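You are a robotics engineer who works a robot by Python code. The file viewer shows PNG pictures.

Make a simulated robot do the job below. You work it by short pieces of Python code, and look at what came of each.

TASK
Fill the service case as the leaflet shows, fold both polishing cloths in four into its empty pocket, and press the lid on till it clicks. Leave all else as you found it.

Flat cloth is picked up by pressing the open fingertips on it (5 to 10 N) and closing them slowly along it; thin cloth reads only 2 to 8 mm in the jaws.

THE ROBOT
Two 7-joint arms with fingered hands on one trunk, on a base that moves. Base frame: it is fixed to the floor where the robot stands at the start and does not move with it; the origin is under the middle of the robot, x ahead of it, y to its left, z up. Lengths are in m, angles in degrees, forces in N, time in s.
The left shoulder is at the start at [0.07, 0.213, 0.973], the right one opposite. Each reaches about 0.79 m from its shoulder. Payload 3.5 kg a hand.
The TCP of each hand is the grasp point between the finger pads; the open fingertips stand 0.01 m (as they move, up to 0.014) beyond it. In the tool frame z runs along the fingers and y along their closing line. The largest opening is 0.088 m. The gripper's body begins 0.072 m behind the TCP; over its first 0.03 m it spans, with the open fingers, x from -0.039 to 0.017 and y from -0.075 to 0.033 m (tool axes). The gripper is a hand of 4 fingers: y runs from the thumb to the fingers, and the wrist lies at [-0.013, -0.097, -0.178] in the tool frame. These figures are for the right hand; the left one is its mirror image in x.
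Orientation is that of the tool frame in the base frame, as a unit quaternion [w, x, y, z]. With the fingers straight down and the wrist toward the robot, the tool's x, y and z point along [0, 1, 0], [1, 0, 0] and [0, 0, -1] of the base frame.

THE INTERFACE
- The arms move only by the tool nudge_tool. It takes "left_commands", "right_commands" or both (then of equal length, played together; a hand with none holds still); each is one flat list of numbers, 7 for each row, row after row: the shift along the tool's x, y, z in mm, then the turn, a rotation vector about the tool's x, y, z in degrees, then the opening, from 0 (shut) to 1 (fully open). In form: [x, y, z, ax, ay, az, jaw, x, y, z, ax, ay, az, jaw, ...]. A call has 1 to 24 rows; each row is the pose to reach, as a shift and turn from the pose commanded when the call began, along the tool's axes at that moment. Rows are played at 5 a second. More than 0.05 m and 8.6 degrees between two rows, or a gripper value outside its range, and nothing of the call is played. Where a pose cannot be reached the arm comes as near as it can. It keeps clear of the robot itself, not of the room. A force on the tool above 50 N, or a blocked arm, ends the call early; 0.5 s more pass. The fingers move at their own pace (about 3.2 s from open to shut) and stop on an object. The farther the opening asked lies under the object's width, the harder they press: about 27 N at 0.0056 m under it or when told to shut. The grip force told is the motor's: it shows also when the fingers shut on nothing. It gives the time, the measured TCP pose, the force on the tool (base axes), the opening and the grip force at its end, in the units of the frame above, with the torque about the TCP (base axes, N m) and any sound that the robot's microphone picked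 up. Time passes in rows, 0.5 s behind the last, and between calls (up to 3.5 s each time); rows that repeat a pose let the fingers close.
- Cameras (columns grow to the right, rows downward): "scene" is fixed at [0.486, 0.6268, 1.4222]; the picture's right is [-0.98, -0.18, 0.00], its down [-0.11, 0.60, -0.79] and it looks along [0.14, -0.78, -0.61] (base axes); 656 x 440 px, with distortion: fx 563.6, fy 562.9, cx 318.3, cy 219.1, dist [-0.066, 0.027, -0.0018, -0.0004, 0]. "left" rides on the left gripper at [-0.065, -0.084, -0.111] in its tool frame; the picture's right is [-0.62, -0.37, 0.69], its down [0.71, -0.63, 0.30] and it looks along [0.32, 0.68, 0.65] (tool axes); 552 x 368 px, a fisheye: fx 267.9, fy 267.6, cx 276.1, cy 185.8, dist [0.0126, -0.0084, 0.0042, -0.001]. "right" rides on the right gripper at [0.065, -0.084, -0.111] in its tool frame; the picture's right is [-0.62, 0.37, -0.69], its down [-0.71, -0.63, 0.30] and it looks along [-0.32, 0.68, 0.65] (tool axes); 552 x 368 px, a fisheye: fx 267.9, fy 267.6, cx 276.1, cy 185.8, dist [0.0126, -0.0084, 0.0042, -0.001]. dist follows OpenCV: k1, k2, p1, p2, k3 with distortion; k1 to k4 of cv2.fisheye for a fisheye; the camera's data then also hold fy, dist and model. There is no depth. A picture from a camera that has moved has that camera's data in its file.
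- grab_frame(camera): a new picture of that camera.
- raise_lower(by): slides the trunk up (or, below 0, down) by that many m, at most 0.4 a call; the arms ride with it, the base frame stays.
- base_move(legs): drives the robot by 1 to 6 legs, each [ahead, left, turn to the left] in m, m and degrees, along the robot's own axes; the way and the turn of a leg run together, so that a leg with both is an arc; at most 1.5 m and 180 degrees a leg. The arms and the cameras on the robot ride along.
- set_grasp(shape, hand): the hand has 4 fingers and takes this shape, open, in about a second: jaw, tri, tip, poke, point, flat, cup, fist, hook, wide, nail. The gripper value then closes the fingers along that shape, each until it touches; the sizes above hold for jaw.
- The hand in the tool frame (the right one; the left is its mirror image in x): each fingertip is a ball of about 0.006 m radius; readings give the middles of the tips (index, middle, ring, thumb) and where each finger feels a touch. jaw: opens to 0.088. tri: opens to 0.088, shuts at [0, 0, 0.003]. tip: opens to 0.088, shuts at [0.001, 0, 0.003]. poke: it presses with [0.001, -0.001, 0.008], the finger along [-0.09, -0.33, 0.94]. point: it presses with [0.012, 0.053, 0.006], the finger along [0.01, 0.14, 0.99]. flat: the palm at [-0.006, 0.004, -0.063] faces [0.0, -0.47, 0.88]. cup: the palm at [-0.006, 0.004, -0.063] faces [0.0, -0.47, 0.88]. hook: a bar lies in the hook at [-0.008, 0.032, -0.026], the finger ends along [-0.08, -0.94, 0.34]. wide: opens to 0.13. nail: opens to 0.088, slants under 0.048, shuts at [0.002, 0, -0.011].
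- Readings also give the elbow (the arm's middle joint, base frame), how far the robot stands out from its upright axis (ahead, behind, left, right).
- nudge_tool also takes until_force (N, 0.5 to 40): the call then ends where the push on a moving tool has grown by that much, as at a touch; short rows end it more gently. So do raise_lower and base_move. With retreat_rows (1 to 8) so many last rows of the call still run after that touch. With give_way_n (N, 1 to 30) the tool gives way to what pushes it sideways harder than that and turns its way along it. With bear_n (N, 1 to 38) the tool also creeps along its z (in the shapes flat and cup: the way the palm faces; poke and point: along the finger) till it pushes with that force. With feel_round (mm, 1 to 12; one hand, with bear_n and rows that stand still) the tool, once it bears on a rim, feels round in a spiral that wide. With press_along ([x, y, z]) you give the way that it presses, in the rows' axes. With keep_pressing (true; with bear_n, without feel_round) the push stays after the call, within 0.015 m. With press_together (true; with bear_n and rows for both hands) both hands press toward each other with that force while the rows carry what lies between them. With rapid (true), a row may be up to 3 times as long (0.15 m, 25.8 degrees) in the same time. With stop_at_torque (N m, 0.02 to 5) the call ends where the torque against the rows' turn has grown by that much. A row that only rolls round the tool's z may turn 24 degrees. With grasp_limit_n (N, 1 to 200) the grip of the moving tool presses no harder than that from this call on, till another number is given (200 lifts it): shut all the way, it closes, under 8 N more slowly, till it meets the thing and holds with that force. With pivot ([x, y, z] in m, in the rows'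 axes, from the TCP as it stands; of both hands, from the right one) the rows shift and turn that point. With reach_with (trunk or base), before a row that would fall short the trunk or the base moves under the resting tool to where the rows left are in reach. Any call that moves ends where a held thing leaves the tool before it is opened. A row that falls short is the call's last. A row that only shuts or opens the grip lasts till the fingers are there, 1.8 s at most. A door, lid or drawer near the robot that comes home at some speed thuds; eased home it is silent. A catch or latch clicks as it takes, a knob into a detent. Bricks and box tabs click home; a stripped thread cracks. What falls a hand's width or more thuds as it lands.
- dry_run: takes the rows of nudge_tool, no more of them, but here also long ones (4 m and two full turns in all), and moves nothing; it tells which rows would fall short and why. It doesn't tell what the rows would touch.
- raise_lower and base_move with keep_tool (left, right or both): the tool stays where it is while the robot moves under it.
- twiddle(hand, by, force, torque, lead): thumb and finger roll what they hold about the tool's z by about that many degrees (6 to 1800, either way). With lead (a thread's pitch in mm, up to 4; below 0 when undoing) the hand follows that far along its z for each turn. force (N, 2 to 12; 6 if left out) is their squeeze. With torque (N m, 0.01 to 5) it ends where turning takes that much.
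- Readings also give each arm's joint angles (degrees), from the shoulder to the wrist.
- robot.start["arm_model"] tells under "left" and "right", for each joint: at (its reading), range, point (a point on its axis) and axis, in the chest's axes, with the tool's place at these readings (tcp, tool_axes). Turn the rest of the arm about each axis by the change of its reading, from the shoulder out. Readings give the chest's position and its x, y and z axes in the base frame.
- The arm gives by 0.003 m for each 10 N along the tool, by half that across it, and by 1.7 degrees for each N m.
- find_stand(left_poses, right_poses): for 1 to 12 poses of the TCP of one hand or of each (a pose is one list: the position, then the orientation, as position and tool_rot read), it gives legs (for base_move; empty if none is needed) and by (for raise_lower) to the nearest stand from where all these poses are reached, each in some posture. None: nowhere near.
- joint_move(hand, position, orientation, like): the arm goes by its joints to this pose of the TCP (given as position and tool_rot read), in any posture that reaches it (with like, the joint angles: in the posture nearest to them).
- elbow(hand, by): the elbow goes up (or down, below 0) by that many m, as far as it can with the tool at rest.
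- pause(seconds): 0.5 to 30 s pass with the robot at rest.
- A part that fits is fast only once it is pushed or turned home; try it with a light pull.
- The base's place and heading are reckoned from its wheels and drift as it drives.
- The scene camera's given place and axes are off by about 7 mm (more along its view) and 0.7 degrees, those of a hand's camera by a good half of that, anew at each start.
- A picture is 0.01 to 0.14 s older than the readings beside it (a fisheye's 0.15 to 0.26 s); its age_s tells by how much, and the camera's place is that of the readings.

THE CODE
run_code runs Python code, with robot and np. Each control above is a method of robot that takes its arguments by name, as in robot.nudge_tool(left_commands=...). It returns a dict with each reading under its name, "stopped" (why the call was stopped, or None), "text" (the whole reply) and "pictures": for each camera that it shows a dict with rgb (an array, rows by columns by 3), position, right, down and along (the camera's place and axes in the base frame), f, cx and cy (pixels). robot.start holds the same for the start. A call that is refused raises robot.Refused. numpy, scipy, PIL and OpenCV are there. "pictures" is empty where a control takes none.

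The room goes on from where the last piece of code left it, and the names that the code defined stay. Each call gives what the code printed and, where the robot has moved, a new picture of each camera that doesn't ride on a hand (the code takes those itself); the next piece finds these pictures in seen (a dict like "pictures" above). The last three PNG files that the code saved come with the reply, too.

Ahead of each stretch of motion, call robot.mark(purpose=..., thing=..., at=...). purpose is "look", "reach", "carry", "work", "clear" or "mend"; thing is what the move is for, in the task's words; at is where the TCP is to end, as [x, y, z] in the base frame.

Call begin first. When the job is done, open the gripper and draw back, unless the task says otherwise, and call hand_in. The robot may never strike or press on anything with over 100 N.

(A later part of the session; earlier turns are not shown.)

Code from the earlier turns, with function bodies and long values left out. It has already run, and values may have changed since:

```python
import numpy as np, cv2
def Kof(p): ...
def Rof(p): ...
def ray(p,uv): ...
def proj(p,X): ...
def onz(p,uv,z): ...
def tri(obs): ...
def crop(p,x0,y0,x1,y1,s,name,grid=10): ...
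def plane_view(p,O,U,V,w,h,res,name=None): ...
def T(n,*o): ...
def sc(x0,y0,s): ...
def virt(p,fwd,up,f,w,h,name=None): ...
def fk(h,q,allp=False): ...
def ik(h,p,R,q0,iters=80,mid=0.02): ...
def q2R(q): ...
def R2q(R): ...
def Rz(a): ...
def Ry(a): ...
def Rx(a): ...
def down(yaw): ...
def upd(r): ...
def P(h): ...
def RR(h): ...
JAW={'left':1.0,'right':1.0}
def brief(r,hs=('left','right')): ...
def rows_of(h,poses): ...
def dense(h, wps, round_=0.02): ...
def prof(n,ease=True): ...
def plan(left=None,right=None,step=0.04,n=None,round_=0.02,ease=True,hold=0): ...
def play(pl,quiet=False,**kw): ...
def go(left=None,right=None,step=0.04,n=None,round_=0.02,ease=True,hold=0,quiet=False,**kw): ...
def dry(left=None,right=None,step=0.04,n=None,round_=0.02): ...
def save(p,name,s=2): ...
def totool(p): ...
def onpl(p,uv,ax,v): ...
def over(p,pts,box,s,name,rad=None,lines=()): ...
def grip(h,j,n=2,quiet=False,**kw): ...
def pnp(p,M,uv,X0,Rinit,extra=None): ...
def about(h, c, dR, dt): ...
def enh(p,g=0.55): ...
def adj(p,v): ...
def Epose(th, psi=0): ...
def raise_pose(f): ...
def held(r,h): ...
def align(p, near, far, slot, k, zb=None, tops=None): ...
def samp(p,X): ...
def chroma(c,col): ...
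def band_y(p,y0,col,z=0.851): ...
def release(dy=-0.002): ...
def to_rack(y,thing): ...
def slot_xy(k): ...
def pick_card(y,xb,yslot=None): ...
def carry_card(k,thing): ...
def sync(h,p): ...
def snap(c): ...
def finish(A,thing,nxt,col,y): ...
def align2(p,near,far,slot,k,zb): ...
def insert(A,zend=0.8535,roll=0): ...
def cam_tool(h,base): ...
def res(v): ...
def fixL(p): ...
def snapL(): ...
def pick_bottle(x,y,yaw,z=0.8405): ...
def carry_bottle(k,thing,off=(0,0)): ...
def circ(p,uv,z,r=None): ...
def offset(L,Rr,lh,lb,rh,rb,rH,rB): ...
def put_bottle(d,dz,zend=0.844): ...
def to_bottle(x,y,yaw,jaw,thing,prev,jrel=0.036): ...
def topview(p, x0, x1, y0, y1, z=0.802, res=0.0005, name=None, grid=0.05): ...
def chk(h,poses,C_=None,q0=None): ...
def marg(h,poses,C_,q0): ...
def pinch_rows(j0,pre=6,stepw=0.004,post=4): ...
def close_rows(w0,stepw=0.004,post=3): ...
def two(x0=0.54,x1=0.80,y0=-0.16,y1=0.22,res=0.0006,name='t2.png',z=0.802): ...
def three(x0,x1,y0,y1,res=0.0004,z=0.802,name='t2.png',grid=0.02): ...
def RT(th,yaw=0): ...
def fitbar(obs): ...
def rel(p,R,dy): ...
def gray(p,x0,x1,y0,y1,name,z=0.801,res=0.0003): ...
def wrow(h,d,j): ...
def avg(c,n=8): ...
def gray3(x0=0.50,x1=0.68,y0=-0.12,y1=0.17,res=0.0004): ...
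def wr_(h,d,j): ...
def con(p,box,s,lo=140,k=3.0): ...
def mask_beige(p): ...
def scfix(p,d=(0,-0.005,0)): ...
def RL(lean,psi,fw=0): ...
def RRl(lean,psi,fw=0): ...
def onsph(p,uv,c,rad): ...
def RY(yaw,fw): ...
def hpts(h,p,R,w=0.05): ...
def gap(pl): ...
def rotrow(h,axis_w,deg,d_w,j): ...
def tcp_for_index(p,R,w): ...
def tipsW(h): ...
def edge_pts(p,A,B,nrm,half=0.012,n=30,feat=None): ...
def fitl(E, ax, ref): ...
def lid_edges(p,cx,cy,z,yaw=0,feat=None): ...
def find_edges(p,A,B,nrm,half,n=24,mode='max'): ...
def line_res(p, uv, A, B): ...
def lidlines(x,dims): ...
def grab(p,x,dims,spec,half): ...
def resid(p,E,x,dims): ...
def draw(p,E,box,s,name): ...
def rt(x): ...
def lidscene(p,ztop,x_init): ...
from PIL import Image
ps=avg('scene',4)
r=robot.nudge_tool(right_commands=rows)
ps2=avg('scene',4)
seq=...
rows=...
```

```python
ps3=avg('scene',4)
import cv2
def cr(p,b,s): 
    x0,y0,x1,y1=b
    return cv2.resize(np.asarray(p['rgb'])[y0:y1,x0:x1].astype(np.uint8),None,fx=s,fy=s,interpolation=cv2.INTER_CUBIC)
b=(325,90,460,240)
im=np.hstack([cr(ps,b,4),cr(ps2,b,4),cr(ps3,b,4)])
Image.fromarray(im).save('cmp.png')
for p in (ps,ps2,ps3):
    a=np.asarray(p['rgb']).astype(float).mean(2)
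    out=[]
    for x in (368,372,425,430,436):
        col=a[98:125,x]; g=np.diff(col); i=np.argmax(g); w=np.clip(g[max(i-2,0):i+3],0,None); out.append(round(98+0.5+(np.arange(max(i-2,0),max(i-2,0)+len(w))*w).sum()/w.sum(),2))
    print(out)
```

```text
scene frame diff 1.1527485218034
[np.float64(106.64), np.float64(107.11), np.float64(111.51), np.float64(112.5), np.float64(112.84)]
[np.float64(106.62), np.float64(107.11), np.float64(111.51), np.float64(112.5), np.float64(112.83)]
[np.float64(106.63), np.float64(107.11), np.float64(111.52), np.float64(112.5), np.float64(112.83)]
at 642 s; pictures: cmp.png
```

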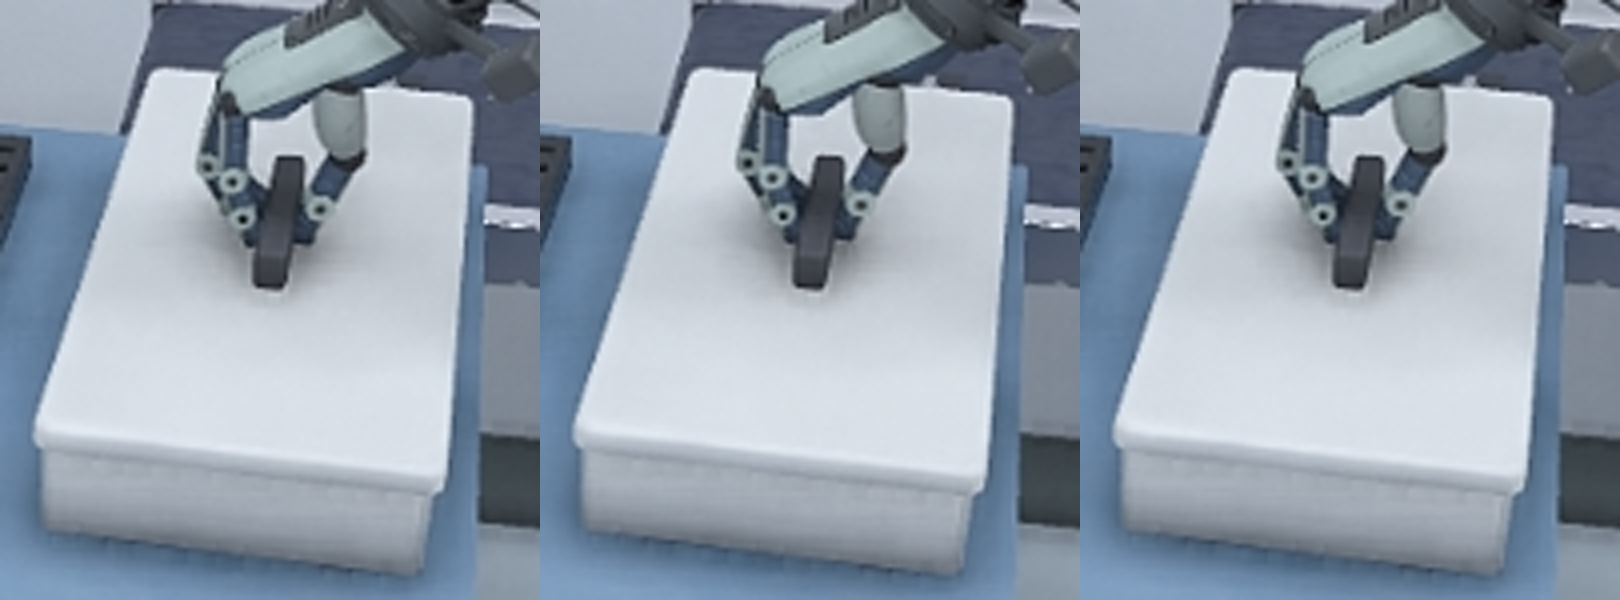

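```python
robot.mark(purpose="clear",thing="lid",at=[0.511,-0.415,0.998])
r=robot.nudge_tool(right_commands=rows)
upd(r); JAW['right']=1.0
print({k:r[k] for k in r if k.startswith('right_') and k not in('right_fingertips',)}, r['stopped'], [l for l in r['text'].split('\n') if 'heard' in l])
ps4=avg('scene',4); pr=snap('right')
a=np.asarray(ps4['rgb']).astype(float).mean(2)
out=[]
for x in (368,372,425,430,436):
    col=a[98:125,x]; g=np.diff(col); i=np.argmax(g); w=np.clip(g[max(i-2,0):i+3],0,None); out.append(round(98+0.5+(np.arange(max(i-2,0),max(i-2,0)+len(w))*w).sum()/w.sum(),2))
print(out)
E,o=lidscene(ps4,0.863,np.array([0.509,-0.333,0.863,-2,0,0]))
s0=np.asarray(robot.start['pictures']['scene']['rgb']).astype(np.uint8)
Image.fromarray(np.vstack([s0,np.asarray(ps4['rgb']).astype(np.uint8)])).resize((984,1320),Image.LANCZOS).save('cmp.png')
Image.fromarray(pr['rgb']).resize((1104,736),Image.LANCZOS).save('r.png')
```

```text
{'right_position': [0.5102, -0.4157, 0.9995], 'right_tool_rot': [0.006, 0.698, 0.716, 0.01], 'right_ft_force': [0.4, -0.3, 0.7], 'right_torque': [0.01, 0.08, 0.01], 'right_width': 0.0795, 'right_gripper_force': 0.0, 'right_shape': 'jaw', 'right_joint angles': [165.9, 25.5, -9.9, 126.0, 5.8, 1.7, -27.4], 'right_elbow': [0.2041, -0.449, 1.3882]} None []
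scene frame diff 1.2716290188470067
[np.float64(106.63), np.float64(107.11), np.float64(111.62), np.float64(112.5), np.float64(112.82)]
far (np.float64(0.5967), -1.73, 24, 8e-05)
near (np.float64(0.4208), -1.74, 23, 0.00015)
right (np.float64(-0.5075), -1.45, 24, 0.0006)
leftb (np.float64(-0.1589), -0.85, 9, 0.00017)
at 645 s; pictures: scene, cmp.png, r.png
```

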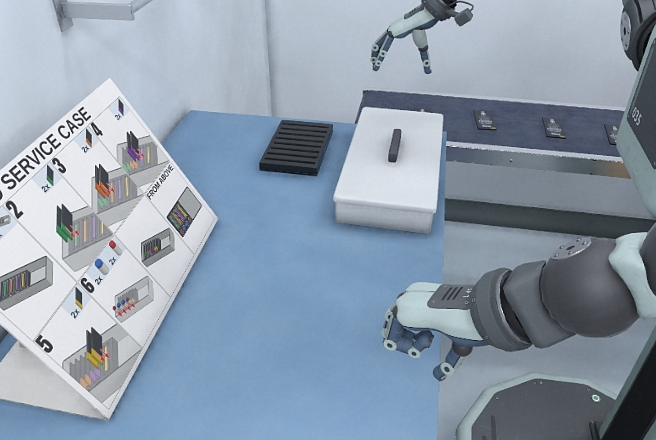

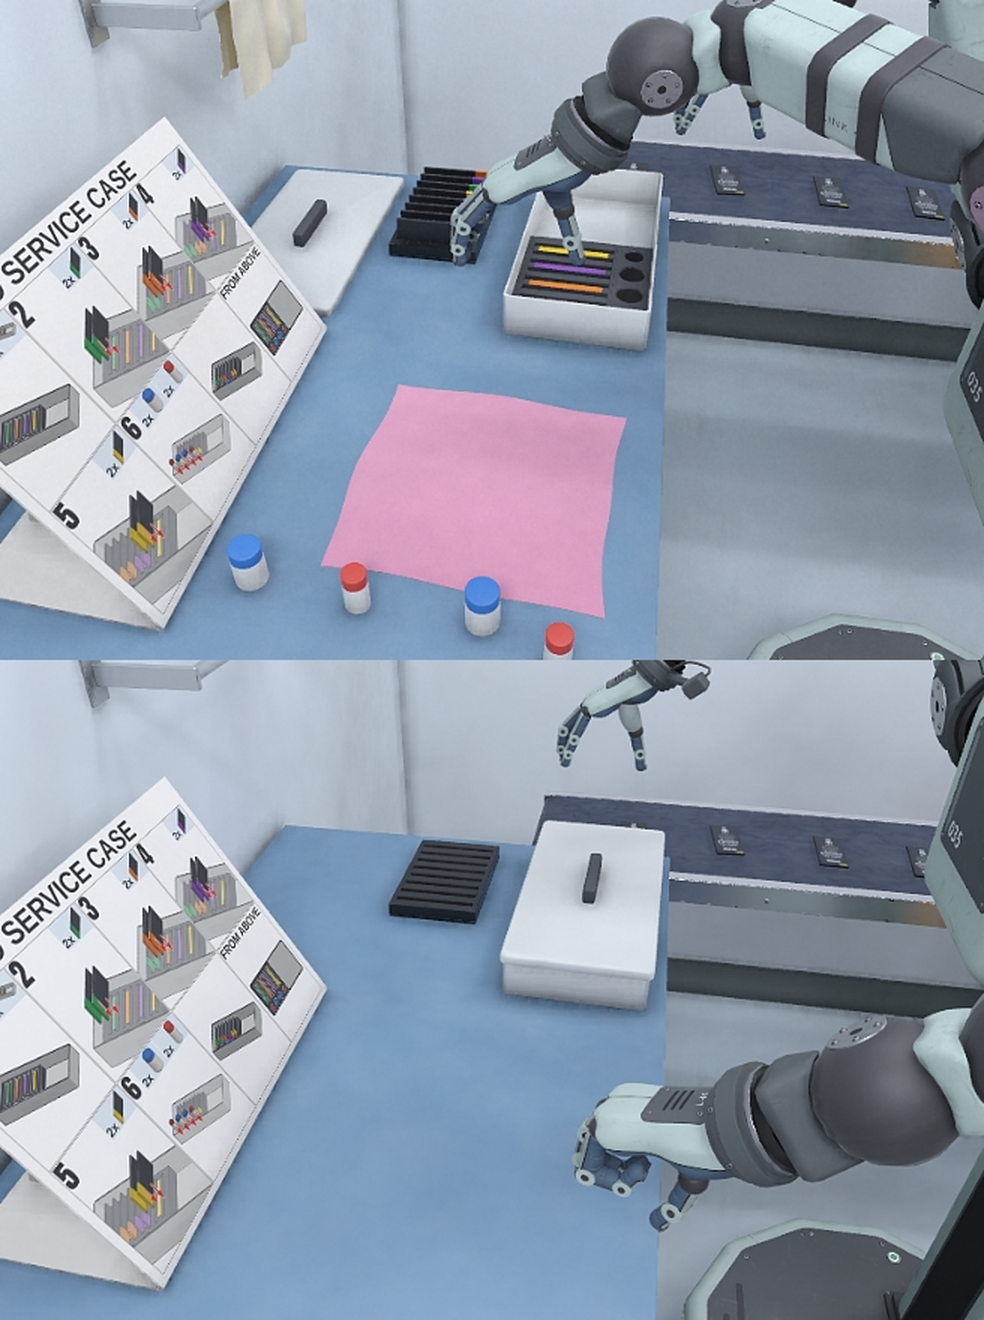

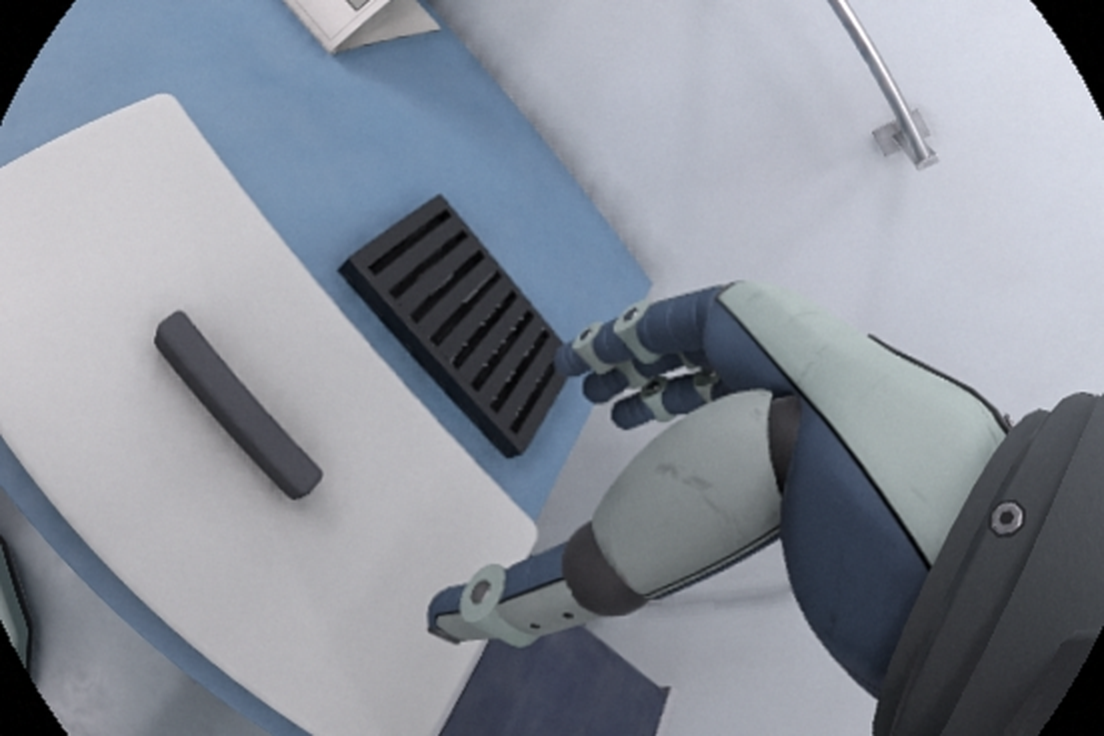

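Request:
hand_in()

```text
Handed in.
```

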